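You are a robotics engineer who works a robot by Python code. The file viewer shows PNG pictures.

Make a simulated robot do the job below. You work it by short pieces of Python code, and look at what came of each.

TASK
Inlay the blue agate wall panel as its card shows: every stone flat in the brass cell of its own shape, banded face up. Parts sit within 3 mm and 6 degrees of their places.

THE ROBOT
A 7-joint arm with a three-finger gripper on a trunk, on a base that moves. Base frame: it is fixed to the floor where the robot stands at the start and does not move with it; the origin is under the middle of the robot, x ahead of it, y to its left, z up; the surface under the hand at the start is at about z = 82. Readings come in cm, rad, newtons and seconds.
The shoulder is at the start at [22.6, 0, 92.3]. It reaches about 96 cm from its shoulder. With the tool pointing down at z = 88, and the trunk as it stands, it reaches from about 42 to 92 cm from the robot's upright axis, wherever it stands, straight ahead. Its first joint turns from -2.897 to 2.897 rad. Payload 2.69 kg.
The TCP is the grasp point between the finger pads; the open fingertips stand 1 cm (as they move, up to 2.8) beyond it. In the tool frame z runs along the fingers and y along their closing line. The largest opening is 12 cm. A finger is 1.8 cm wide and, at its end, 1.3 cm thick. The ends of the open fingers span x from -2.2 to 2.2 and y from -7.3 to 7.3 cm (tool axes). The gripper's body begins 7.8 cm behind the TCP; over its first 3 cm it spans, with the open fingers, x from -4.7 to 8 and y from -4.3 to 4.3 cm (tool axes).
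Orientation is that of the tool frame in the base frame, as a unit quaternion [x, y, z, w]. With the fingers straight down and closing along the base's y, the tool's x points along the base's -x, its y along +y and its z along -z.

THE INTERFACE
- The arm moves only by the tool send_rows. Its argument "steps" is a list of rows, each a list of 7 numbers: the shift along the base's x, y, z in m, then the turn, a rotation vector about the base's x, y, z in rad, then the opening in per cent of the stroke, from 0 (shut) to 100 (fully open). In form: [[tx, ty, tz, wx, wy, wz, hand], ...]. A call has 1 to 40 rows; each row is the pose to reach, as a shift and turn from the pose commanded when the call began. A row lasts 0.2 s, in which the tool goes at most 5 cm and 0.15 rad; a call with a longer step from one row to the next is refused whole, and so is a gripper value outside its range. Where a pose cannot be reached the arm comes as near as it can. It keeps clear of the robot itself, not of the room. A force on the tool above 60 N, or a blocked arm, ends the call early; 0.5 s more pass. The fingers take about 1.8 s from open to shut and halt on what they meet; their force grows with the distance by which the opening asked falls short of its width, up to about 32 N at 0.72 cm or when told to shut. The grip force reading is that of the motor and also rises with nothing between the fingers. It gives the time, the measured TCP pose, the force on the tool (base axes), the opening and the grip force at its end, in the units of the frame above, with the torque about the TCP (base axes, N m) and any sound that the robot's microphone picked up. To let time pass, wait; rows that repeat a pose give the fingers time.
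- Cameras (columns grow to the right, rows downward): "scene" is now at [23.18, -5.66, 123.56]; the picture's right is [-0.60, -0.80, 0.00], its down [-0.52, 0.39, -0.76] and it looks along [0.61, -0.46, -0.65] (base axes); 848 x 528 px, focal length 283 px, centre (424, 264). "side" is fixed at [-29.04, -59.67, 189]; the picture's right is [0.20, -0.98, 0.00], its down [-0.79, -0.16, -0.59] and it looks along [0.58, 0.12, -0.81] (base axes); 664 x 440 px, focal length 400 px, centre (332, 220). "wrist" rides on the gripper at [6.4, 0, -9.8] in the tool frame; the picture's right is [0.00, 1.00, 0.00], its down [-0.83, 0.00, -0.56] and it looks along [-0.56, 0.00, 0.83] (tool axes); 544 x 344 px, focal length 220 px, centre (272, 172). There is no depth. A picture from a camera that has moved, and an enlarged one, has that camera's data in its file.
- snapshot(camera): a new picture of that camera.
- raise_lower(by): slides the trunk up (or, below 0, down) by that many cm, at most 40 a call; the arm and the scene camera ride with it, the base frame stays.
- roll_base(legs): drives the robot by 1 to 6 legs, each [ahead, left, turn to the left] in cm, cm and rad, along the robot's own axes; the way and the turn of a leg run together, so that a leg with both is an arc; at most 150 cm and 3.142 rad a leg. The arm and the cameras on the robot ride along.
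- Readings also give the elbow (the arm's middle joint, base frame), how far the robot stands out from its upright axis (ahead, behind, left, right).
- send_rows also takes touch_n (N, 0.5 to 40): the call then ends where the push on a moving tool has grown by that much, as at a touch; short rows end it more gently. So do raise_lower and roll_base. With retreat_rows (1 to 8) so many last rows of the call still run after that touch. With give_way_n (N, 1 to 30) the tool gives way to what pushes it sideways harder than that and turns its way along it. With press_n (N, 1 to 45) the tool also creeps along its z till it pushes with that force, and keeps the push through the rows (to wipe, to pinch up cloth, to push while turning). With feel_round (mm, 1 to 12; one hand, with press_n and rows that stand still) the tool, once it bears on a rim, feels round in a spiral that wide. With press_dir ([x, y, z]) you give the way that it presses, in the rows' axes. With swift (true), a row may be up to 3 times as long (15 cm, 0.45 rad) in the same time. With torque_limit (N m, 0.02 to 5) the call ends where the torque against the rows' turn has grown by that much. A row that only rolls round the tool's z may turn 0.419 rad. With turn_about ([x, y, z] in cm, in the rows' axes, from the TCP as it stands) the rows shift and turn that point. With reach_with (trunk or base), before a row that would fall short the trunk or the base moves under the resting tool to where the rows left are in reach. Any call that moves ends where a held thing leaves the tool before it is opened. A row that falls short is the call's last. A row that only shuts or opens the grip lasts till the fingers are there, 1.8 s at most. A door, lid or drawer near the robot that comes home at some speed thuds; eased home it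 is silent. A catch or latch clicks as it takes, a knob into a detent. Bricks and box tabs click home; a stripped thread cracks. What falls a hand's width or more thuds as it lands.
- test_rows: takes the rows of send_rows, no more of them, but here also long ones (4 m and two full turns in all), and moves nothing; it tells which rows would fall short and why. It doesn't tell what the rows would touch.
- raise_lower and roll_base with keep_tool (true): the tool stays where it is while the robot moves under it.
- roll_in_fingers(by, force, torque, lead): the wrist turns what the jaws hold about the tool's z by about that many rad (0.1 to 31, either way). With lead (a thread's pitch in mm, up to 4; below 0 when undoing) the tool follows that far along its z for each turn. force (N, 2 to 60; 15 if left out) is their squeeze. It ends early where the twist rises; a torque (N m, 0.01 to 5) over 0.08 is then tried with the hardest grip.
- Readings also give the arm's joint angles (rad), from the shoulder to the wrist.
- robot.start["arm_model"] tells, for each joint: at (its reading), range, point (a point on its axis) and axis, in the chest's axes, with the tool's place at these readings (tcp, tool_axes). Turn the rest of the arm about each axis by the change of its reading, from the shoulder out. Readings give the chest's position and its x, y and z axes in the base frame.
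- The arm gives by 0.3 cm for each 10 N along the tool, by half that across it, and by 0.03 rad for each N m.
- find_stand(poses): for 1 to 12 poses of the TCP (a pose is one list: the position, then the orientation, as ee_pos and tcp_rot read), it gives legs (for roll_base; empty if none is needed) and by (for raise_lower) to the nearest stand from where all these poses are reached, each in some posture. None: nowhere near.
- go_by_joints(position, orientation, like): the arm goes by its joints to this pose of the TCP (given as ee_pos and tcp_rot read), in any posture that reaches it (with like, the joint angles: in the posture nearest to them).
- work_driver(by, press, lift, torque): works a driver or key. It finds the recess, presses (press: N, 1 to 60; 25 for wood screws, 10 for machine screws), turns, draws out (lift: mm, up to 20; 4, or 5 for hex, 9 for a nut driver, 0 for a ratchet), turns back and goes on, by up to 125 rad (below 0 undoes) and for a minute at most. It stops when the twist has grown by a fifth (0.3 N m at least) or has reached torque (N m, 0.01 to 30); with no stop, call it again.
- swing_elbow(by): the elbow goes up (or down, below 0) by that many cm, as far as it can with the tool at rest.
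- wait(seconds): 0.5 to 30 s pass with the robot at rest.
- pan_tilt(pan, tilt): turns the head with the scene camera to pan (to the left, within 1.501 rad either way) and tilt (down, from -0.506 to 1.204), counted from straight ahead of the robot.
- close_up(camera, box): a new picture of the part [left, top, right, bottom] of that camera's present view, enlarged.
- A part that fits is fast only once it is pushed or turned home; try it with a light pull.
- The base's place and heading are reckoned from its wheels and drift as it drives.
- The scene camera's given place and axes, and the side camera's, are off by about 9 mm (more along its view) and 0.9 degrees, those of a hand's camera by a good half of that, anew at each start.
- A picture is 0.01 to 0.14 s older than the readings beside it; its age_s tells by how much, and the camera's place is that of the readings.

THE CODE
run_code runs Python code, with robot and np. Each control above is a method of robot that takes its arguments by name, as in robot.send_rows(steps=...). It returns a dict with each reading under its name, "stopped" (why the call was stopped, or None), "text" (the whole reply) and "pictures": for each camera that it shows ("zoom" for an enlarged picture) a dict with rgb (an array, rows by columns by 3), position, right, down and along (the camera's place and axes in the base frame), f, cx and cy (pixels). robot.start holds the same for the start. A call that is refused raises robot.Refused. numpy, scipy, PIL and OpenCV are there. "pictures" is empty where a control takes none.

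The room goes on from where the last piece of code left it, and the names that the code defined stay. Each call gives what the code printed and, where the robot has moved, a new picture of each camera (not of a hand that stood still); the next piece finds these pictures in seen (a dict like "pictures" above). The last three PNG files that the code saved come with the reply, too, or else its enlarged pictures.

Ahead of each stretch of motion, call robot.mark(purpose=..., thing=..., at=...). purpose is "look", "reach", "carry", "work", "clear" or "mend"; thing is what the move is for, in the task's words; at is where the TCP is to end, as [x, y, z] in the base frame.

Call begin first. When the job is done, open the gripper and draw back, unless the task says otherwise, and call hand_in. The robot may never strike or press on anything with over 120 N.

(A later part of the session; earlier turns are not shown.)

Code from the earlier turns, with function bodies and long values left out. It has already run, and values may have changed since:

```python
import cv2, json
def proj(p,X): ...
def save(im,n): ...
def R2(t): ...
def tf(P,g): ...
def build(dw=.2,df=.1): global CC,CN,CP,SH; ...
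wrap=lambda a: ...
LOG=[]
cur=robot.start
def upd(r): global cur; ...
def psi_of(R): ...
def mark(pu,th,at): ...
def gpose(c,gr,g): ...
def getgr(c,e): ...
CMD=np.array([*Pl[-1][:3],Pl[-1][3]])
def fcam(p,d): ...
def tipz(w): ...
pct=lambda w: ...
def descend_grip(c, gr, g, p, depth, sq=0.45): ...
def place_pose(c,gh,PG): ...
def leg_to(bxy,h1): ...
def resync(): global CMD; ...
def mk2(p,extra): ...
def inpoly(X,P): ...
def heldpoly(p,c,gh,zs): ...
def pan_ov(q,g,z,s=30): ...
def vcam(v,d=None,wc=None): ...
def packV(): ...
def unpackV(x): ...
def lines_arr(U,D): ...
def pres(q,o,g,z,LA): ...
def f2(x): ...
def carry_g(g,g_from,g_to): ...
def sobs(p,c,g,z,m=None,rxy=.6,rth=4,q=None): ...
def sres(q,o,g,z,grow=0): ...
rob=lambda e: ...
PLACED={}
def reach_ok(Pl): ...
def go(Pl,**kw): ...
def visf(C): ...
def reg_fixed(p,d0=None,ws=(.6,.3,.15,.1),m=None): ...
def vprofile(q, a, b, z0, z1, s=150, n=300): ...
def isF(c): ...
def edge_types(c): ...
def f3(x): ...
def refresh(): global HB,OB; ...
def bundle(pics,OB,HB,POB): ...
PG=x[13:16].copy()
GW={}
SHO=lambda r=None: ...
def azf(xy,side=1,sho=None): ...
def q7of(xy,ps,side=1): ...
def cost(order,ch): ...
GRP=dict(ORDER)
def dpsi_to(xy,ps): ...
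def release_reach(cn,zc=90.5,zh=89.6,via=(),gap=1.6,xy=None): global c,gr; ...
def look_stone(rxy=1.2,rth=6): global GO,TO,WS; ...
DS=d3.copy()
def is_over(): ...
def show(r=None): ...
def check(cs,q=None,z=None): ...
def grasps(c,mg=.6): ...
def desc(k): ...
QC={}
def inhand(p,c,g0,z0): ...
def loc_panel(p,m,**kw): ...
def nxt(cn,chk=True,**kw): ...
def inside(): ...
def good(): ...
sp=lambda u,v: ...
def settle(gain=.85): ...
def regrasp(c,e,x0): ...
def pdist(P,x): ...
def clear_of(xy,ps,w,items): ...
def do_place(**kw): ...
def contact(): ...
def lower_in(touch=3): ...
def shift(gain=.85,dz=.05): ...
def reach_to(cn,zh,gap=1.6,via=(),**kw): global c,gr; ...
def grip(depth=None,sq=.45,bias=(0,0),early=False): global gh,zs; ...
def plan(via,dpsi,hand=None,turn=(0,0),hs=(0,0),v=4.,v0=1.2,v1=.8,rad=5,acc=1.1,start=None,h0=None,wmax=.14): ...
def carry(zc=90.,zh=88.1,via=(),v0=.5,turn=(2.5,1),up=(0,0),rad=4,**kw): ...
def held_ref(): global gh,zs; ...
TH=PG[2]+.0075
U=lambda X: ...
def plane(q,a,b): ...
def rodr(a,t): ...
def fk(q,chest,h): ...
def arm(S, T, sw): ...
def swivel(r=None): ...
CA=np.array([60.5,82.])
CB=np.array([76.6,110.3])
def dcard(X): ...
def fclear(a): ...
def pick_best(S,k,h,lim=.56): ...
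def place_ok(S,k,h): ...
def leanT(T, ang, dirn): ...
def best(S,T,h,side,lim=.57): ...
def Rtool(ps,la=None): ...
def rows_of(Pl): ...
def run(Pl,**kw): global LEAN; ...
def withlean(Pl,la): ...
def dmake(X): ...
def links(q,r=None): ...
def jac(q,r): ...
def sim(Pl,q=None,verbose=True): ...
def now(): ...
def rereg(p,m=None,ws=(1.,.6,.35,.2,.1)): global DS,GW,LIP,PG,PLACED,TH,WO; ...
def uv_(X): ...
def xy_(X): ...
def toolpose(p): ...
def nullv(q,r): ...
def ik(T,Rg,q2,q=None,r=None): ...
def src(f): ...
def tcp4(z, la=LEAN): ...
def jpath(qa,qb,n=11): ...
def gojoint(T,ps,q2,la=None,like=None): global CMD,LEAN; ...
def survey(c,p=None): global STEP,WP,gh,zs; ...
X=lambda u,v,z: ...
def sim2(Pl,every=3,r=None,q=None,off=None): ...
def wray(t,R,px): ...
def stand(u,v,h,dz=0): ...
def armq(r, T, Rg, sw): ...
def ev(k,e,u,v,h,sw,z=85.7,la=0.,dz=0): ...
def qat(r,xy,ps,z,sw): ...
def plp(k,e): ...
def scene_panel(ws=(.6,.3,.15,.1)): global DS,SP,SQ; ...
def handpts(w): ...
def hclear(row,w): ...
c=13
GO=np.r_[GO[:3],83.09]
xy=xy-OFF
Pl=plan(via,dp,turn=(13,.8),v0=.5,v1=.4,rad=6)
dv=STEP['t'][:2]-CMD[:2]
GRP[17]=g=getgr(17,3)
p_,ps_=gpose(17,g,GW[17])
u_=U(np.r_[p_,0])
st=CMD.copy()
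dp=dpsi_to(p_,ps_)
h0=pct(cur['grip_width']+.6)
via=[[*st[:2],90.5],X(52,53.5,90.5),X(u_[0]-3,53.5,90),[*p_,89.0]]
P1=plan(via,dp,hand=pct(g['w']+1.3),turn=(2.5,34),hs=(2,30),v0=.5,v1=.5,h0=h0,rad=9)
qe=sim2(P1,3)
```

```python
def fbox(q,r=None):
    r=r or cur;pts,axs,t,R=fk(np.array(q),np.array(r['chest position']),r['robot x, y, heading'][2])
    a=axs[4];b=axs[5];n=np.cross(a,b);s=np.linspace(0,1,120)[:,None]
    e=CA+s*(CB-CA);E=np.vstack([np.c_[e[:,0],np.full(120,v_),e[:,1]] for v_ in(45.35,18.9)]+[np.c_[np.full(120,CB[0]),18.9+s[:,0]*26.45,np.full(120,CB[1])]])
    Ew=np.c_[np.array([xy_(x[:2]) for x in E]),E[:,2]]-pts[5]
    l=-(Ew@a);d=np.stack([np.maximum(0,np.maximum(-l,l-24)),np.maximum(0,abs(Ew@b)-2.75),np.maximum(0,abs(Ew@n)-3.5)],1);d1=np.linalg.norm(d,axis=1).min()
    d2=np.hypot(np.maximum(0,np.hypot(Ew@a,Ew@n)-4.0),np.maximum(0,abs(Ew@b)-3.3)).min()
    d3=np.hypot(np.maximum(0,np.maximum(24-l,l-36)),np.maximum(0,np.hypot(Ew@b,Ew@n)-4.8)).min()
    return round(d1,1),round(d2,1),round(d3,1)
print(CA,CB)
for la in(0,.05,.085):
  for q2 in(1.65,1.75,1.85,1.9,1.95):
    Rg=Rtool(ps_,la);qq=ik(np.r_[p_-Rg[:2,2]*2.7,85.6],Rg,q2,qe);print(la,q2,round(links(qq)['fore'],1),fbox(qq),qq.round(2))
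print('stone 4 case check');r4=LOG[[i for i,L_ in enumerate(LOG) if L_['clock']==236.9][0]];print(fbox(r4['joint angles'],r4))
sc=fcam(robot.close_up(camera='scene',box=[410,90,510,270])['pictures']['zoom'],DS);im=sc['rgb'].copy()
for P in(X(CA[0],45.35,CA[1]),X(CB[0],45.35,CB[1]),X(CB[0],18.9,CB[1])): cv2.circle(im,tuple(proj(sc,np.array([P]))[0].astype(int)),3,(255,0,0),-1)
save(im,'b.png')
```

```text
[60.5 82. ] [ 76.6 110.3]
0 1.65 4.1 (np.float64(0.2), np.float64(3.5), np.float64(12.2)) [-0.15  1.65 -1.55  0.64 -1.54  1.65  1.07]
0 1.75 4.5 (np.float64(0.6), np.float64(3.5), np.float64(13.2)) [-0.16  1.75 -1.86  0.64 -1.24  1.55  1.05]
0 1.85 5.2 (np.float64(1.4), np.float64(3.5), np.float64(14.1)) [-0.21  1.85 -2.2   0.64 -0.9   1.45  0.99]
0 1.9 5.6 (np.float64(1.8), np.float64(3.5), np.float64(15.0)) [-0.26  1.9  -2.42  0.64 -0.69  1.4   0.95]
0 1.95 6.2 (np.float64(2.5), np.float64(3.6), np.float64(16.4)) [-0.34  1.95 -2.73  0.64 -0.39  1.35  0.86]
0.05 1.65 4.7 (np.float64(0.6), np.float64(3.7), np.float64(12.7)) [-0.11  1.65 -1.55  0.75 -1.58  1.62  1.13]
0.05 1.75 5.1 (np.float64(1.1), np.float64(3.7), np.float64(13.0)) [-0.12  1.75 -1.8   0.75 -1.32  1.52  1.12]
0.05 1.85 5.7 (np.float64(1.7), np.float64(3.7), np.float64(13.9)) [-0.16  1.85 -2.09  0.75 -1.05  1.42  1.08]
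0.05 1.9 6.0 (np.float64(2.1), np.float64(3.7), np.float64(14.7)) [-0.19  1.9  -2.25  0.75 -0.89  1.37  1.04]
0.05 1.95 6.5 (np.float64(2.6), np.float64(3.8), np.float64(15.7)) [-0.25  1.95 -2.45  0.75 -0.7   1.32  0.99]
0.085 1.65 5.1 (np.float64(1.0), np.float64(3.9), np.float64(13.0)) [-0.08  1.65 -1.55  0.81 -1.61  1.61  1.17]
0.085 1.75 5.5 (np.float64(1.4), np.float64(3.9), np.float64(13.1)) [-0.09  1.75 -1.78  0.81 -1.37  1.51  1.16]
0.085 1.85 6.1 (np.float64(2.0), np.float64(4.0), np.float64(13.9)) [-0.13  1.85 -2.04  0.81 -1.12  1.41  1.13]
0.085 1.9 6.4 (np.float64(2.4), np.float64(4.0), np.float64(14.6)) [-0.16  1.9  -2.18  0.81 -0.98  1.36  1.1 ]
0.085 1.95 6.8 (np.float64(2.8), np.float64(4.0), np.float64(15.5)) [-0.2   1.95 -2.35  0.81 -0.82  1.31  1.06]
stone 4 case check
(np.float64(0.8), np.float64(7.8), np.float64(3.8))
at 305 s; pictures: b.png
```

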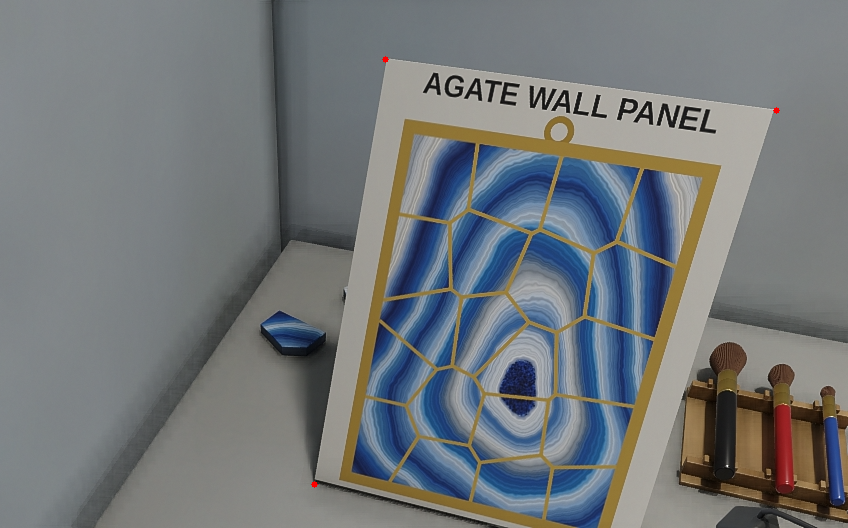

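```python
for du,z in((0,89),(0,90.5),(0,92),(-2.5,89.5),(-2.5,91),(-4,90)):
    o=[]
    for q2 in(1.6,1.7,1.8,1.9):
        qq=ik(np.array(X(u_[0]+du,u_[1],z)),Rtool(ps_),q2,qe);o.append((q2,float(fbox(qq)[0]),round(qq[3],2)))
    print(du,z,o)
```

```text
0 89 [(1.6, 1.2, np.float64(0.6)), (1.7, 1.4, np.float64(0.6)), (1.8, 1.9, np.float64(0.6)), (1.9, 2.5, np.float64(0.6))]
0 90.5 [(1.6, 1.7, np.float64(0.57)), (1.7, 1.9, np.float64(0.57)), (1.8, 2.3, np.float64(0.57)), (1.9, 2.9, np.float64(0.57))]
0 92 [(1.6, 2.4, np.float64(0.53)), (1.7, 2.5, np.float64(0.53)), (1.8, 2.8, np.float64(0.53)), (1.9, 3.4, np.float64(0.53))]
-2.5 89.5 [(1.6, 2.0, np.float64(0.84)), (1.7, 2.3, np.float64(0.84)), (1.8, 2.7, np.float64(0.84)), (1.9, 3.2, np.float64(0.84))]
-2.5 91 [(1.6, 2.6, np.float64(0.82)), (1.7, 2.8, np.float64(0.82)), (1.8, 3.2, np.float64(0.82)), (1.9, 3.6, np.float64(0.82))]
-4 90 [(1.6, 2.9, np.float64(0.94)), (1.7, 3.2, np.float64(0.94)), (1.8, 3.5, np.float64(0.94)), (1.9, 3.9, np.float64(0.94))]
at 305 s; pictures: none, as the robot has not moved
```

```python
via=[[*st[:2],90.6],X(52,53.5,90.8),X(u_[0]-3,53.5,90.8),[*p_,90.3]]
P1=plan(via,dp,hand=pct(g['w']+1.3),turn=(2.5,34),hs=(2,30),v0=.5,v1=.5,h0=h0,rad=9)
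reach_ok(P1);mark('clear','stone for cell 13',[*st[:2],90.6]);run(np.array([np.r_[st,h0]]));PLACED[13]=np.r_[tf(CC[13],PG),PG[2]]
c=17;gr=g;mark('reach','stone for cell 17',[*p_,90.3]);run(P1);now();print(fbox(cur['joint angles']))
im=look_stone();save(im,'a.png')
s3=robot.close_up(camera='side',box=[225,175,345,275])['pictures']['zoom'];save(s3['rgb'],'b.png')
s4=robot.close_up(camera='side',box=[195,20,315,130])['pictures']['zoom'];save(s4['rgb'],'c.png')
```

```text
t 305.1 pos [44.23, -18.02, 86.57] psi -2.677 tilt [0.001 0.004] F [-1.0, 1.1, 3.7] w 5.47 gf 0.0 q7 -0.386 elb [8.35, -17.55, 107.86] trunk 0.3 
{'stops so far': 1}
t 310.2 pos [95.18, 0.3, 90.13] psi 2.202 tilt [0.004 0.003] F [-0.2, 0.9, 1.2] w 7.31 gf 0.0 q7 1.031 elb [59.25, 0.36, 109.57] trunk 0.3 
{'stops so far': 1}
now {'fore': 6.32, 'foreM': 46.53, 'elb': 23.97, 'wrist': 7.99, 'hand': 2.32, 'Ez': 109.72, 'q2': 1.76} uv [78.6 53.9 90.1] sw -1.39 [-0.185, 1.763, -1.702, 0.581, -1.354, 1.658, 1.031]
(np.float64(2.4), np.float64(4.4), np.float64(13.5))
stone 17 [9.5119e+01 6.4000e-02 3.7800e+00 8.3055e+01] map [9.506e+01 8.000e-02 3.780e+00] sc 3.5 [-0.01, 0.01, 0.0, -0.01, 0.01]
at 310 s; pictures: scene, wrist, side, a.png, b.png, c.png
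```

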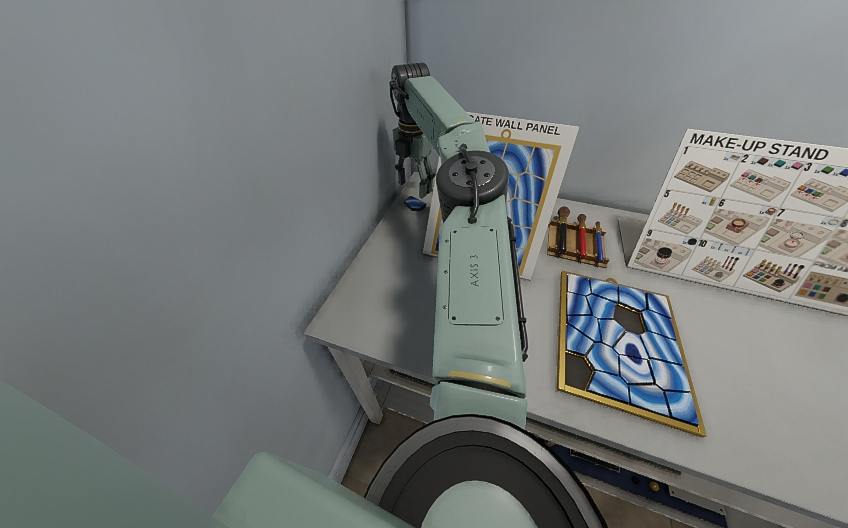

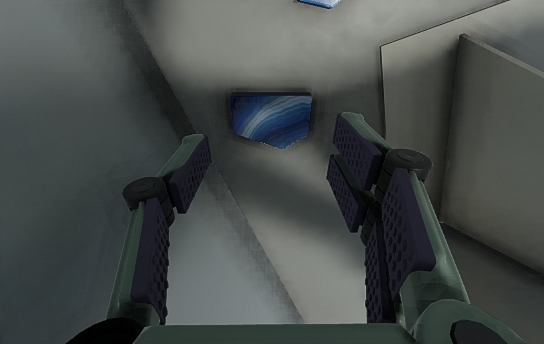

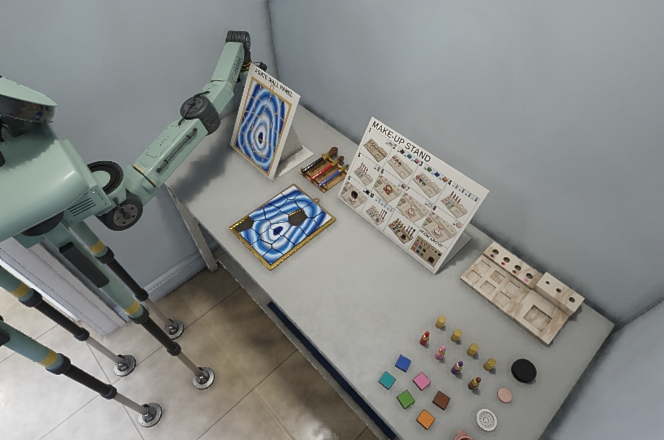

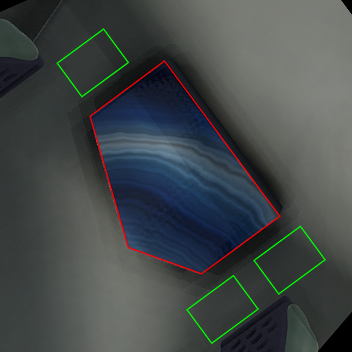

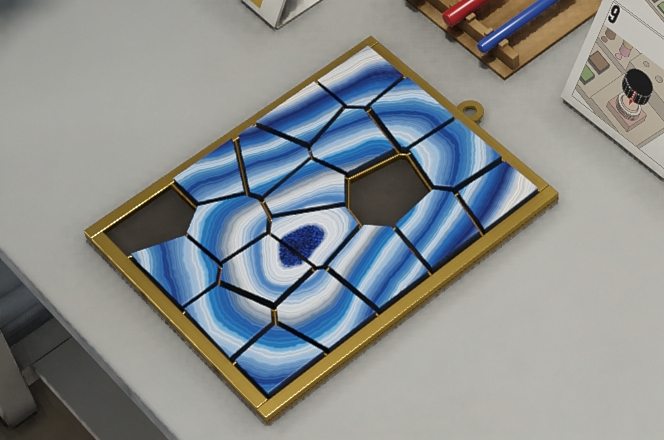

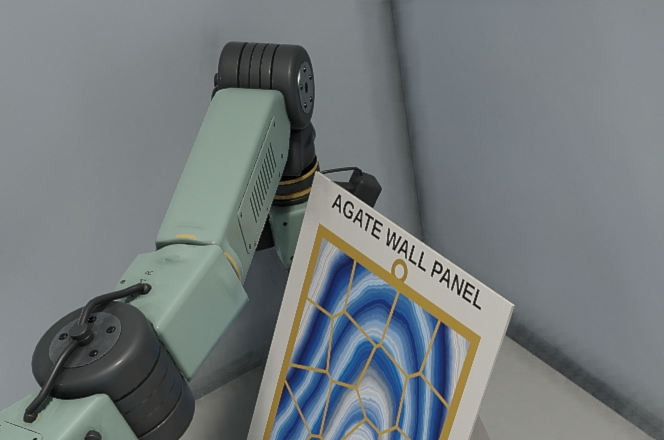

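```python
mark('reach','stone for cell 17',CMD[:3]);upd(robot.swing_elbow(by=3));show();now()
look_stone();t,R=toolpose(WS);xy,ps=gpose(c,gr,GO[:3]);d=xy-t[:2];dps=wrap(ps-psi_of(R))
T=np.r_[CMD[:2]+d,CMD[2]+(83.08-.25+tipz(gr['w'])-t[2])];print(d,T);mark('reach','stone for cell 17',T)
Pl=plan([T+[0,0,1.8],T],dps,hand=pct(gr['w']+1.),turn=(0,1.6),v=1.6,v0=.6,v1=.3,rad=.8,acc=.4)
qe=sim2(Pl,0);print(fbox(qe));assert fbox(qe)[0]>.9
go(Pl);now();print(fbox(cur['joint angles']))
save(look_stone(),'a.png');t,R=toolpose(WS);xy,ps=gpose(c,gr,GO[:3]);print('depth',GO[3]-(t[2]-tipz(gr['w'])),'xy err',((xy-t[:2])@R2(ps)).round(2))
s4=robot.close_up(camera='side',box=[195,20,315,130])['pictures']['zoom'];save(s4['rgb'],'c.png')
```

```text
t 311.4 pos [95.09, 0.23, 90.28] psi 2.202 tilt [ 0.004 -0.   ] F [-0.7, -0.5, 0.7] w 7.31 gf 0.0 q7 0.983 elb [58.36, 1.54, 112.5] trunk 0.3 
{'stops so far': 1}
now {'fore': 6.92, 'foreM': 49.33, 'elb': 26.07, 'wrist': 8.16, 'hand': 2.46, 'Ez': 112.46, 'q2': 1.88} uv [78.5 53.8 90.3] sw -0.95 [-0.225, 1.883, -2.131, 0.586, -0.937, 1.541, 0.983]
stone 17 [95.019  0.119  3.778 83.093] map [9.506e+01 8.000e-02 3.780e+00] sc 3.5 [-0.01, 0.01, -0.01, -0.01, 0.0]
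[ 0.00484841 -0.05233214] [9.51331601e+01 7.94144536e-02 8.55502961e+01]
min {'fore': 5.3, 'foreM': 47.9, 'elb': 24.7, 'wrist': 8.1, 'hand': 2.4, 'Ez': 110.7}
(np.float64(1.4), np.float64(3.8), np.float64(14.0))
t 312.9 pos [95.03, 0.14, 85.24] psi 2.202 tilt [0.003 0.001] F [-0.6, 0.2, 0.3] w 7.1 gf 0.0 q7 1.012 elb [58.95, 0.22, 110.87] trunk 0.3 
{'stops so far': 1}
now {'fore': 5.0, 'foreM': 47.57, 'elb': 24.65, 'wrist': 8.34, 'hand': 2.67, 'Ez': 110.73, 'q2': 1.83} uv [78.5 53.7 85.2] sw -0.96 [-0.195, 1.834, -2.136, 0.658, -0.962, 1.456, 1.012]
(np.float64(1.2), np.float64(3.6), np.float64(13.9))
stone 17 [95.002  0.114  3.777 83.059] map [9.506e+01 8.000e-02 3.780e+00] sc 3.4 [-0.02, 0.01, -0.0, -0.01, 0.0]
depth 0.3938665708536604 xy err [ 0.05 -0.15]
at 313 s; pictures: scene, wrist, side, a.png, c.png
```

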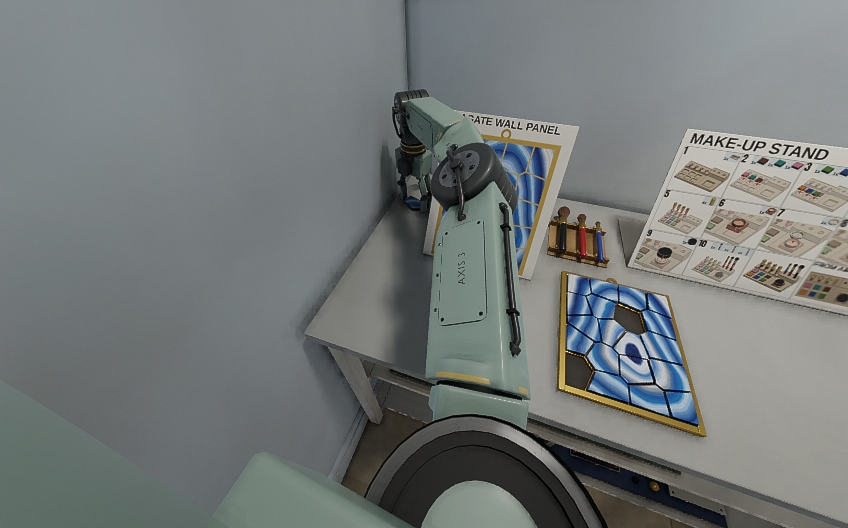

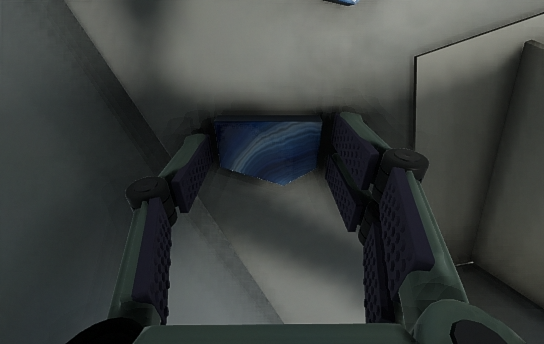

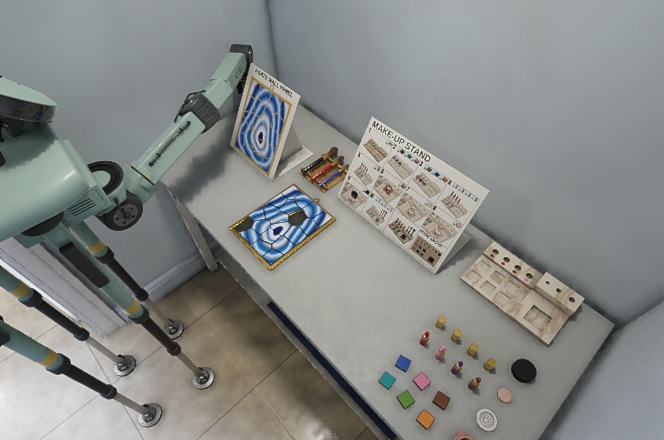

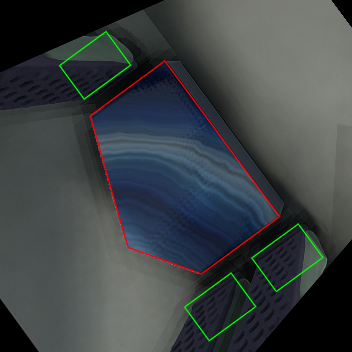

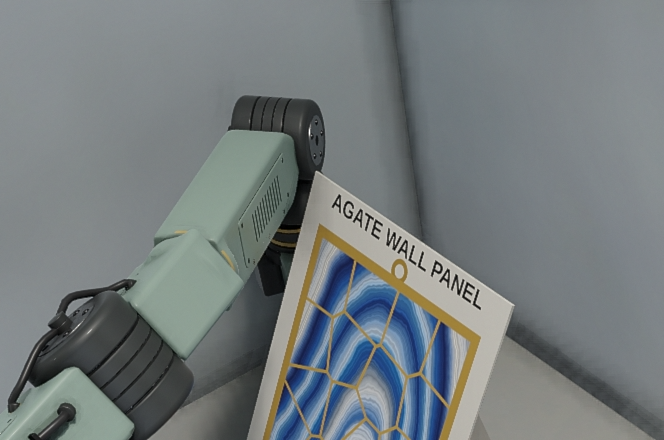

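```python
run(np.array([np.r_[CMD,pct(gr['w']-.45)]]))
gh=np.r_[-R2(-gr['ph'])@gr['o'],-gr['ph']];zs=-(tipz(gr['w'])-.38)
assert abs(cur['grip_width']-gr['w'])<.25 and cur['grasp_force']>8
held_ref();OFF=np.array([-.1,.1])
xy,ps=place_pose(c,gh,PG);xy=xy-OFF;dp=dpsi_to(xy,ps);u0=U(CMD[:3])
via=[X(u0[0],u0[1],88),X(u0[0]-3,53.6,90),X(52,53.5,90.2),[*xy,90],[*xy,88.1]]
Pl=plan(via,dp,turn=(31,.8),v0=.5,v1=.4,rad=8);print(dp,len(Pl));sim2(Pl,3)
print(np.array([np.r_[U(r_[:3]),hclear(r_,gr['w'])] for r_ in Pl[:14]]).round(1));print(robot.test_rows(steps=rows_of(Pl))['text'])
print([float(fbox(sim2(Pl[:i],0))[0]) for i in(1,2,3,4)])
```

```text
t 314.0 pos [95.04, 0.14, 85.27] psi 2.202 tilt [0.005 0.002] F [0.0, 0.1, -0.2] w 6.03 gf 15.7 q7 1.012 elb [58.95, 0.22, 110.87] trunk 0.3 
{'stops so far': 1}
in hand [ 0.074  0.076  1.58  -2.247] was [-0.     0.084  1.575 -2.282] sc 3.1 [-0.01, 0.01, -0.0, -0.0, 0.0]
1.896201072807557 25
2 [75.2 53.6 89.6] {'fore': 7.8, 'foreM': 47.9, 'elb': 27.7, 'wrist': 8.3, 'hand': 2.7, 'Ez': 115.5} [-0.1   1.97 -2.1   0.91 -0.93  1.44  1.13]
5 [63.3 53.5 90.1] {'fore': 15.6, 'foreM': 46.4, 'elb': 31.3, 'wrist': 8.4, 'hand': 2.7, 'Ez': 119.6} [ 0.15  2.07 -1.87  1.51 -1.04  1.34  1.49]
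8 [52.3 50.4 90.2] {'fore': 23.4, 'foreM': 45.0, 'elb': 33.1, 'wrist': 11.6, 'hand': 5.9, 'Ez': 120.1} [ 0.37  2.06 -1.64  1.94 -1.12  1.34  1.78]
11 [48.8 40.2 90.1] {'fore': 25.8, 'foreM': 44.7, 'elb': 38.3, 'wrist': 21.7, 'hand': 10.8, 'Ez': 118.1} [ 0.71  1.99 -1.48  2.2  -1.18  1.4   1.4 ]
14 [46.9 32.6 90.1] {'fore': 27.4, 'foreM': 45.6, 'elb': 44.0, 'wrist': 27.4, 'hand': 12.5, 'Ez': 115.2} [ 0.96  1.89 -1.38  2.33 -1.21  1.48  0.88]
17 [45.1 25.5 90.1] {'fore': 28.9, 'foreM': 46.3, 'elb': 49.8, 'wrist': 28.9, 'hand': 15.6, 'Ez': 111.6} [ 1.19  1.78 -1.31  2.4  -1.24  1.59  0.32]
20 [43.2 17.7 90. ] {'fore': 30.6, 'foreM': 45.4, 'elb': 55.6, 'wrist': 30.6, 'hand': 18.0, 'Ez': 107.4} [ 1.43  1.66 -1.26  2.42 -1.28  1.7  -0.31]
23 [41.3  9.9 88.8] {'fore': 32.8, 'foreM': 43.6, 'elb': 60.2, 'wrist': 32.8, 'hand': 20.5, 'Ez': 103.5} [ 1.64  1.55 -1.27  2.39 -1.36  1.79 -0.85]
24 [41.3  9.8 88.1] {'fore': 32.5, 'foreM': 43.2, 'elb': 60.2, 'wrist': 32.5, 'hand': 20.2, 'Ez': 103.1} [ 1.65  1.54 -1.29  2.4  -1.38  1.78 -0.85]
min {'fore': 5.3, 'foreM': 43.2, 'elb': 24.9, 'wrist': 8.2, 'hand': 2.6, 'Ez': 103.1}
[[78.6 53.7 86.5  5.6  3.3 10.2]
 [77.9 53.7 88.3  4.9  3.3 11. ]
 [75.2 53.6 89.6  4.7  3.3 13.7]
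 [71.3 53.6 90.   3.5  3.4 17.6]
 [67.3 53.6 90.1  2.9  3.4 21.6]
 [63.3 53.5 90.1  3.4  3.4 25.5]
 [59.3 53.5 90.1  4.2  3.4 29.5]
 [55.5 52.7 90.2  6.2  4.3 33.4]
 [52.3 50.4 90.2  8.1  6.6 36.6]
 [50.4 46.9 90.2  8.9 10.1 38.4]
 [49.5 43.3 90.2  9.6 13.6 39.3]
 [48.8 40.2 90.1 10.3 16.7 40.1]
 [48.1 37.5 90.1 10.8 19.3 40.7]
 [47.5 35.  90.1 11.1 21.9 41.3]]
every row is in reach
min {'fore': 5.3, 'foreM': 47.9, 'elb': 24.9, 'wrist': 8.2, 'hand': 2.6, 'Ez': 111.0}
min {'fore': 5.3, 'foreM': 47.9, 'elb': 24.9, 'wrist': 8.2, 'hand': 2.6, 'Ez': 111.0}
min {'fore': 5.3, 'foreM': 47.9, 'elb': 24.9, 'wrist': 8.2, 'hand': 2.6, 'Ez': 111.0}
min {'fore': 5.3, 'foreM': 47.5, 'elb': 24.9, 'wrist': 8.2, 'hand': 2.6, 'Ez': 111.0}
[1.5, 2.3, 3.9, 6.1]
at 314 s; pictures: scene, wrist, side, 1271_zoom.png, 1272_zoom.png, 1273_zoom.png
```

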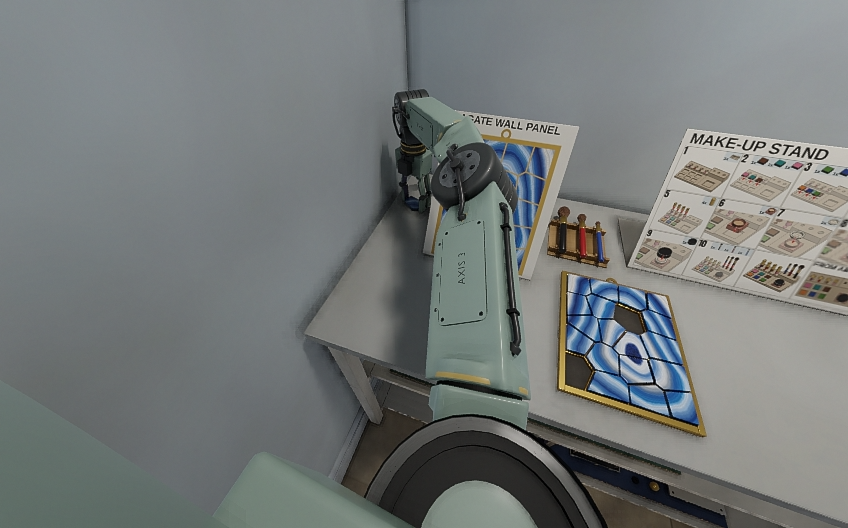

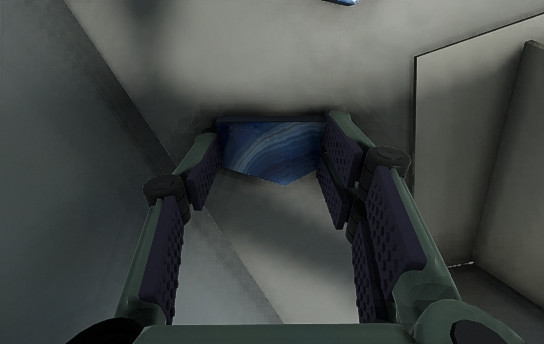

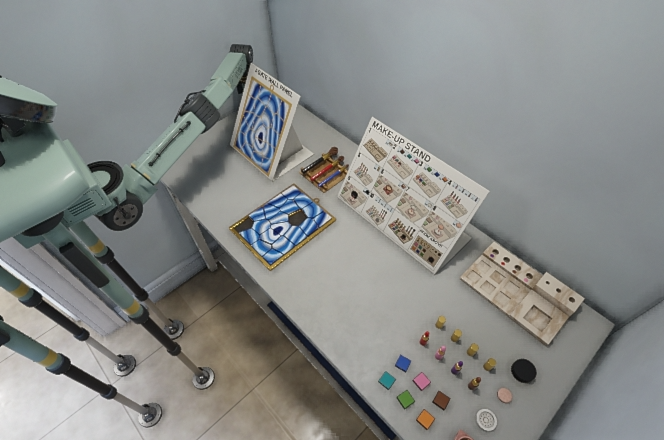

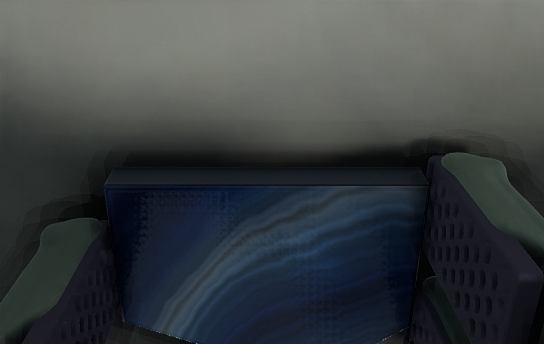

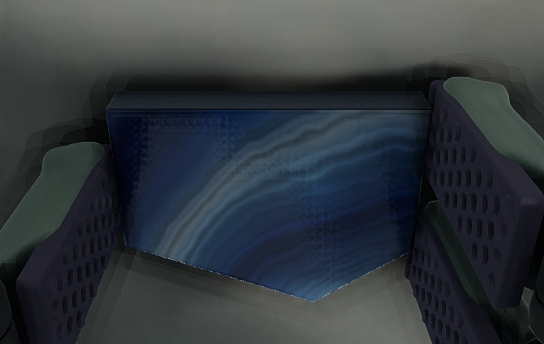

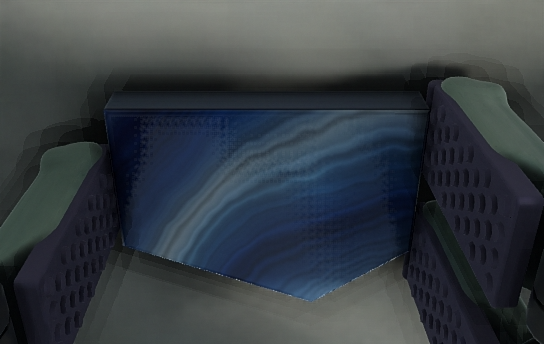

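```python
mark('carry','stone for cell 17',[*xy,88.1]);go(Pl);now()
assert cur['grasp_force']>8
survey(c);dv=STEP['t'][:2]-CMD[:2];print('dev',dv.round(2),QC)
if good():
    TIPO=.9;lower_in();TIPO=.87;survey(c);print('dev',(STEP['t'][:2]-CMD[:2]).round(2),STEP['tip'],QC)
```

```text
t 319.4 pos [39.52, -14.97, 87.85] psi -2.187 tilt [-0.001  0.006] F [-0.4, -0.2, -1.3] w 6.03 gf 15.7 q7 -0.874 elb [3.68, -14.4, 106.41] trunk 0.3 
{'stops so far': 1}
now {'fore': 32.55, 'foreM': 43.27, 'elb': 62.1, 'wrist': 32.55, 'hand': 20.24, 'Ez': 106.92, 'q2': 1.65} uv [41.1 10.  87.8] sw -1.59 [1.667, 1.648, -1.328, 2.393, -1.332, 1.679, -0.874]
in hand [ 0.125  0.099  1.573 -2.297] was [ 0.074  0.076  1.58  -2.247] sc 2.7 [-0.0, -0.0, -0.02, 0.0, -0.0]
panel n 194 res [0.006 0.022] dp [-0.122  0.111  0.026  0.004  0.    -0.001] tool [ 39.49 -14.91  87.85] tilt [-0.001  0.008]
step [ 0.006 -0.152] 0.0107 stone top 85.55
dev [-0.09  0.29] {'sc': np.float64(2.6924433970179416), 'e': np.float64(0.012541895078347222), 'dz': np.float64(-0.04947436157802443), 'n': 194, 'pe': np.float64(0.009876781256685759)}
over True entry 86.70 end 86.77
t 321.2 pos [39.59, -15.32, 86.61] psi -2.170 tilt [-0.001  0.006] F [0.6, 0.2, -0.9] w 6.03 gf 16.1 q7 -0.895 elb [3.7, -14.47, 105.97] trunk 0.3 
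{'stops so far': 1}
in hand [ 0.128  0.091  1.571 -2.297] was [ 0.125  0.099  1.573 -2.297] sc 2.8 [-0.02, 0.02, -0.02, 0.0, 0.0]
panel n 160 res [0.006 0.016] dp [-0.12   0.11   0.014  0.005  0.    -0.007] tool [ 39.52 -15.14  86.62] tilt [-0.      0.0087]
step [-0.016  0.072] 0.0018 stone top 84.32
dev [-0.07  0.21] 83.95546961658113 {'sc': np.float64(2.8311625065741324), 'e': np.float64(0.020750679921092197), 'dz': np.float64(-0.00046512454514502366), 'n': 160, 'pe': np.float64(0.011560758087528333)}
at 321 s; pictures: scene, wrist, side, a.png
```

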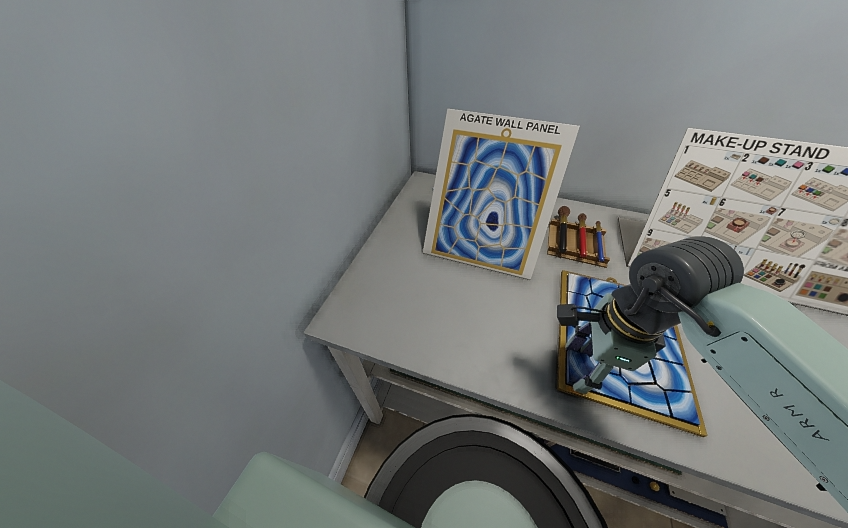

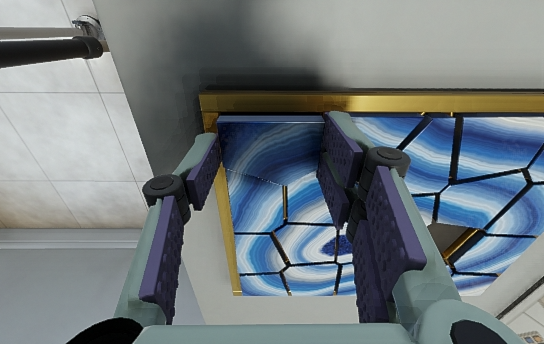

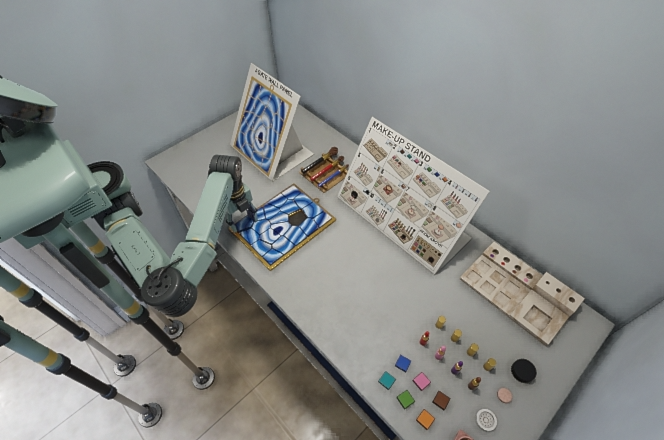

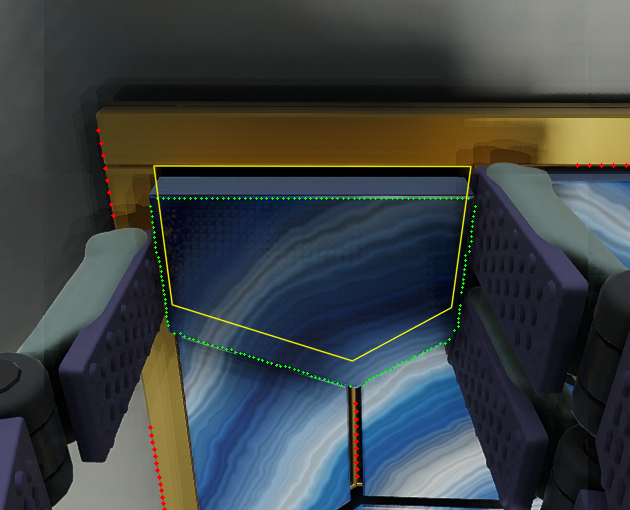

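```python
shift(gain=.6,dz=-.1);print(STEP['tip'],QC,cur['force'])
def ev2(k,e,st_,q2,la,sw0=-.9,z=85.55):
    r=stand(*st_);p_,ps_=gpose(k,getgr(k,e),GW[k]);Rg=Rtool(ps_,la);T=np.r_[p_-Rg[:2,2]*2.7,z];q=armq(r,T,Rg,sw0)
    if q is None: return None
    if q2: q=ik(T,Rg,q2,q,r)
    return q,fbox(q,r),links(q,r),r
for st_ in[(9,16,-.15),(9,20,-.1),(9,24,0),(9,28,0),(9,12,0),(6,20,0)]:
    for e,la in((4,0),(4,-.085),(3,-.085),(0,.085)):
        o=[]
        for q2 in(2.15,2.06,2.0):
            R_=ev2(7,e,st_,q2,la);o.append((q2,float(R_[1][0]),float(R_[1][2]),round(float(R_[0][2]),2)) if R_ else None)
        print(st_,e,la,o)
print('left')
for st_ in[(2,29,0),(3,29,0),(4,29,0),(3,27,0)]:
    for sw in(1.1,1.4,1.7):
        R_=ev2(7,4,st_,None,0,sw);print(st_,sw,R_[1],round(R_[2]['elb'],1),R_[0].round(2))
```

```text
t 321.6 pos [39.44, -15.25, 86.54] psi -2.170 tilt [-0.001  0.006] F [0.1, 0.1, -2.0] w 6.03 gf 15.5 q7 -0.897 elb [3.64, -14.36, 105.94] trunk 0.3 
{'stops so far': 1}
in hand [ 0.128  0.092  1.571 -2.298] was [ 0.128  0.091  1.571 -2.297] sc 2.8 [-0.01, 0.01, -0.02, 0.0, 0.0]
panel n 159 res [0.006 0.017] dp [-0.016  0.196  0.003  0.004  0.001 -0.   ] tool [ 39.49 -15.13  86.58] tilt [-0.0009  0.0085]
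step [0.01  0.062] -0.0042 stone top 84.28
83.91966119634614 {'sc': np.float64(2.757552548988786), 'e': np.float64(0.021077718365508907), 'dz': np.float64(-0.0008864691113332768), 'n': 159, 'pe': np.float64(0.010882405038566646)} [0.1, 0.1, -2.0]
(9, 16, -0.15) 4 0 [(2.15, 0.0, 7.0, -2.78), (2.06, 0.0, 3.7, -2.39), (2.0, 0.0, 1.9, -2.22)]
(9, 16, -0.15) 4 -0.085 [(2.15, 1.8, 9.2, -3.16), (2.06, 0.0, 4.6, -2.69), (2.0, 0.0, 2.4, -2.42)]
(9, 16, -0.15) 3 -0.085 [(2.15, 1.1, 8.4, -3.14), (2.06, 0.1, 3.9, -2.58), (2.0, 0.0, 1.9, -2.35)]
(9, 16, -0.15) 0 0.085 [(2.15, 2.7, 9.1, -3.17), (2.06, 0.0, 4.7, -2.8), (2.0, 0.0, 2.3, -2.48)]
(9, 20, -0.1) 4 0 [(2.15, 0.4, 5.7, -2.43), (2.06, 0.0, 3.1, -2.2), (2.0, 0.0, 1.5, -2.08)]
(9, 20, -0.1) 4 -0.085 [(2.15, 0.6, 6.0, -2.65), (2.06, 0.1, 3.1, -2.33), (2.0, 0.0, 1.4, -2.18)]
(9, 20, -0.1) 3 -0.085 [(2.15, 1.0, 5.7, -2.59), (2.06, 0.4, 2.9, -2.3), (2.0, 0.0, 1.3, -2.16)]
(9, 20, -0.1) 0 0.085 [(2.15, 0.9, 6.1, -2.73), (2.06, 0.4, 3.0, -2.37), (2.0, 0.0, 1.3, -2.21)]
(9, 24, 0) 4 0 [(2.15, 0.5, 5.4, -2.25), (2.06, 0.0, 3.1, -2.08), (2.0, 0.0, 1.5, -1.98)]
(9, 24, 0) 4 -0.085 [(2.15, 0.9, 5.3, -2.36), (2.06, 0.2, 2.8, -2.16), (2.0, 0.0, 1.3, -2.05)]
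(9, 24, 0) 3 -0.085 [(2.15, 1.2, 5.2, -2.35), (2.06, 0.5, 2.8, -2.15), (2.0, 0.0, 1.2, -2.04)]
(9, 24, 0) 0 0.085 [(2.15, 1.3, 5.2, -2.41), (2.06, 0.5, 2.7, -2.19), (2.0, 0.0, 1.1, -2.07)]
(9, 28, 0) 4 0 [(2.15, 0.5, 5.6, -2.18), (2.06, 0.0, 3.3, -2.03), (2.0, 0.0, 1.8, -1.94)]
(9, 28, 0) 4 -0.085 [(2.15, 0.9, 5.3, -2.27), (2.06, 0.2, 2.9, -2.1), (2.0, 0.0, 1.4, -2.0)]
(9, 28, 0) 3 -0.085 [(2.15, 1.2, 5.3, -2.27), (2.06, 0.4, 2.9, -2.09), (2.0, 0.0, 1.4, -1.99)]
(9, 28, 0) 0 0.085 [(2.15, 1.3, 5.2, -2.31), (2.06, 0.5, 2.8, -2.12), (2.0, 0.0, 1.3, -2.02)]
(9, 12, 0) 4 0 [(2.15, 0.0, 7.1, -2.81), (2.06, 0.0, 3.7, -2.41), (2.0, 0.0, 1.9, -2.23)]
(9, 12, 0) 4 -0.085 [(2.15, 2.0, 9.2, -3.17), (2.06, 0.0, 4.6, -2.72), (2.0, 0.0, 2.4, -2.43)]
(9, 12, 0) 3 -0.085 [(2.15, 1.3, 8.5, -3.15), (2.06, 0.1, 3.9, -2.6), (2.0, 0.0, 1.9, -2.36)]
(9, 12, 0) 0 0.085 [(2.15, 2.9, 9.1, -3.17), (2.06, 0.0, 4.8, -2.85), (2.0, 0.0, 2.3, -2.49)]
(6, 20, 0) 4 0 [(2.15, 0.0, 7.3, -2.59), (2.06, 0.0, 4.6, -2.3), (2.0, 0.0, 3.0, -2.15)]
(6, 20, 0) 4 -0.085 [(2.15, 0.3, 9.7, -3.23), (2.06, 0.0, 4.8, -2.48), (2.0, 0.0, 3.0, -2.28)]
(6, 20, 0) 3 -0.085 [(2.15, 0.5, 7.9, -2.9), (2.06, 0.0, 4.5, -2.44), (2.0, 0.0, 2.8, -2.26)]
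(6, 20, 0) 0 0.085 [(2.15, 1.0, 9.1, -3.15), (2.06, 0.0, 4.8, -2.55), (2.0, 0.0, 2.9, -2.33)]
left
(2, 29, 0) 1.1 (np.float64(1.5), np.float64(6.1), np.float64(12.6)) 11.2 [-0.78  1.93  2.02  1.08  1.04  1.37 -1.15]
(2, 29, 0) 1.4 (np.float64(2.1), np.float64(5.9), np.float64(11.4)) 9.4 [-0.83  1.79  1.76  1.08  1.29  1.51 -1.21]
(2, 29, 0) 1.7 (np.float64(2.3), np.float64(5.9), np.float64(9.6)) 8.7 [-0.84  1.63  1.5   1.08  1.55  1.66 -1.23]
(3, 29, 0) 1.1 (np.float64(1.8), np.float64(6.0), np.float64(12.9)) 10.4 [-0.81  1.94  2.01  1.14  1.05  1.36 -1.17]
(3, 29, 0) 1.4 (np.float64(2.4), np.float64(5.9), np.float64(11.7)) 8.5 [-0.86  1.79  1.75  1.14  1.3   1.51 -1.24]
(3, 29, 0) 1.7 (np.float64(2.6), np.float64(5.8), np.float64(9.8)) 7.8 [-0.87  1.63  1.49  1.14  1.55  1.67 -1.26]
(4, 29, 0) 1.1 (np.float64(2.0), np.float64(5.9), np.float64(13.1)) 9.7 [-0.85  1.95  1.99  1.2   1.05  1.35 -1.2 ]
(4, 29, 0) 1.4 (np.float64(2.6), np.float64(5.8), np.float64(12.0)) 7.7 [-0.9   1.79  1.73  1.2   1.3   1.5  -1.26]
(4, 29, 0) 1.7 (np.float64(2.8), np.float64(5.8), np.float64(10.1)) 7.0 [-0.9   1.62  1.49  1.2   1.55  1.67 -1.28]
(3, 27, 0) 1.1 (np.float64(1.3), np.float64(6.1), np.float64(12.5)) 12.1 [-0.82  1.93  2.02  1.1   1.04  1.37 -1.13]
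(3, 27, 0) 1.4 (np.float64(1.9), np.float64(6.0), np.float64(11.2)) 10.2 [-0.87  1.79  1.75  1.1   1.3   1.51 -1.19]
(3, 27, 0) 1.7 (np.float64(2.1), np.float64(5.9), np.float64(9.3)) 9.6 [-0.88  1.63  1.5   1.1   1.55  1.66 -1.21]
at 322 s; pictures: scene, wrist, side, a.png
```

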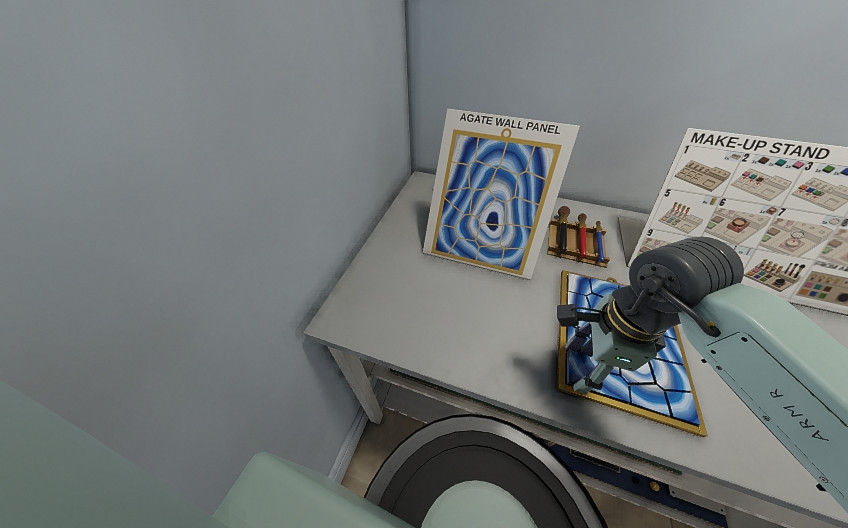

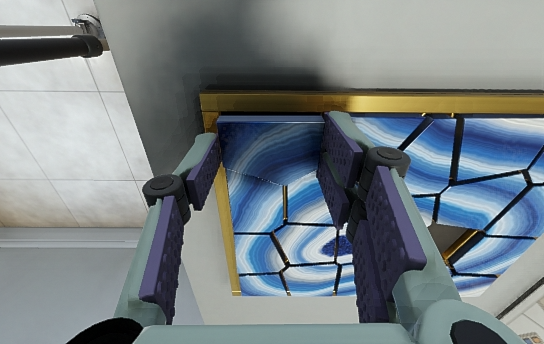

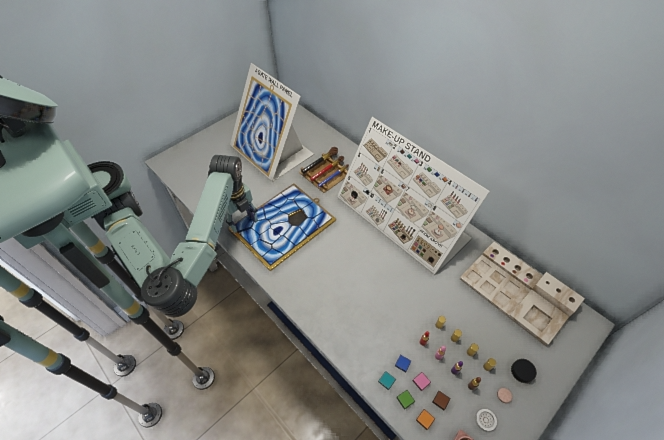

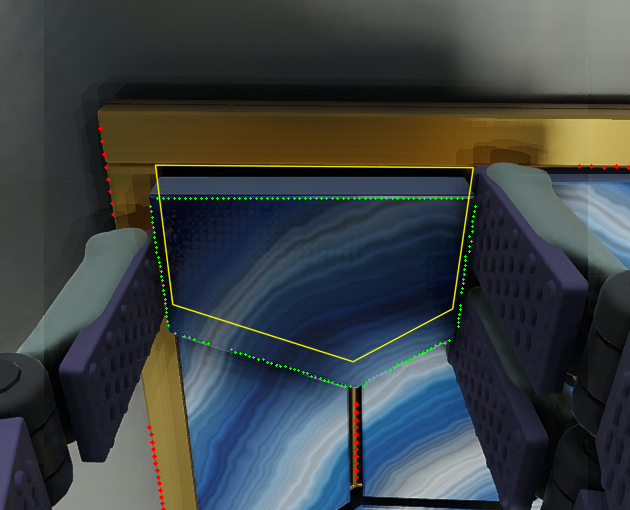

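```python
GRP[7]=g7=getgr(7,4);p7,ps7=gpose(7,g7,GW[7]);u7=U(np.r_[p7,0]);print(u7,g7)
HP=handpts(6.6)
def allclear(q,r):
    pts,axs,t,R=fk(q,np.array(r['chest position']),r['robot x, y, heading'][2]);H=uv_(t+HP@R.T);s=np.linspace(0,1,10)[:,None]
    Lk=uv_(np.vstack([pts[1]+s*(pts[3]-pts[1]),pts[3]+s*(pts[5]-pts[3])]))
    tab=lambda P,z:np.hypot(np.maximum(0,32.5-P[:,0]),np.maximum(0,P[:,2]-z)).min()
    return uv_(t),np.array([min(dcard(H).min(),dmake(H).min()),62.1-H[:,1].max(),tab(H,83.6),min(dcard(Lk).min(),dmake(Lk).min())-5.3,62.1-Lk[:,1].max()-5.3,tab(Lk,83.6)-5.3])
def legchk(qa,qb,r,n=13):
    o=[allclear(qa+(qb-qa)*s_,r) for s_ in np.linspace(0,1,n)];T=np.array([a for a,_ in o]);C=np.array([b for _,b in o])
    e=T[-1]-T[0];s=np.clip((T-T[0])@e/(e@e),0,1);dev=np.linalg.norm(T-T[0]-s[:,None]*e,axis=1).max()
    return np.linalg.norm(np.diff(T,axis=0),axis=1).sum(),dev,min(T[0,2],T[-1,2])-T[:,2].min(),C.min(0),T
PSP=TH-2.84
res=[]
for ub in(-27,-31):
    r3=stand(ub,28.5,0);qB=armq(r3,np.array(X(ub+84,52.8,91)),Rtool(PSP,0.),1.5);print(ub,qB.round(2),allclear(qB,r3)[1].round(1))
    qfold=ik(np.r_[CMD[:2],91],Rtool(CMD[3]),1.7)
    qkeep=armq(r3,np.r_[CMD[:2],91],Rtool(CMD[3]),-1.5)
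    for nm,qA in(('fold',qfold),('keep',qkeep)):
        best=[]
        for q1 in(.5,.3,.1,-.1):
            for q2 in(1.3,1.4,1.5):
                for q4 in(1.0,1.2,1.4,1.6):
                    qM=np.array([q1,q2,0,q4,0,1.8,-.55]);a=legchk(qA,qM,r3,9);b=legchk(qM,qB,r3,9);cl=np.minimum(a[3],b[3])
                    if max(a[1],b[1])<17 and max(a[2],b[2])<3.5 and min(cl[0],cl[3],cl[5])>4 and cl[4]>2.5 and cl[2]>3: best.append((round(a[0]+b[0]),q1,q2,q4,round(a[1]),round(b[1]),cl.round(1).tolist(),a[4][-1].round().tolist()))
        best.sort();print(nm,len(best));[print('  ',b_) for b_ in best[:4]]
```

```text
[87.1 47.9  0. ] {'e': 4, 'ph': np.float64(-1.8003560779622247), 'o': array([-0.1121305 , -0.07649146]), 'w': np.float64(5.7210208219158964), 'al': 0, 'cost': np.float64(0.0010809767333806136), 'x0': np.float64(0.1000000000000012), 'kx': np.float64(-0.1209111061461424), 'ov': np.float64(1.102675789047543), 'sup': np.float64(1.7235868951936866), 'cov': [3, 8, 10, 11]}
-27 [-0.87  1.8   1.65  0.98  1.33  1.64 -0.41] [ 5.   3.9  4.8 15.3  3.5 23.4]
fold 0
keep 0
-31 [-0.87  1.8   1.65  0.98  1.33  1.64 -0.41] [ 7.7  3.9  4.8 18.6  3.5 23.8]
fold 0
keep 0
at 322 s; pictures: none, as the robot has not moved
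```

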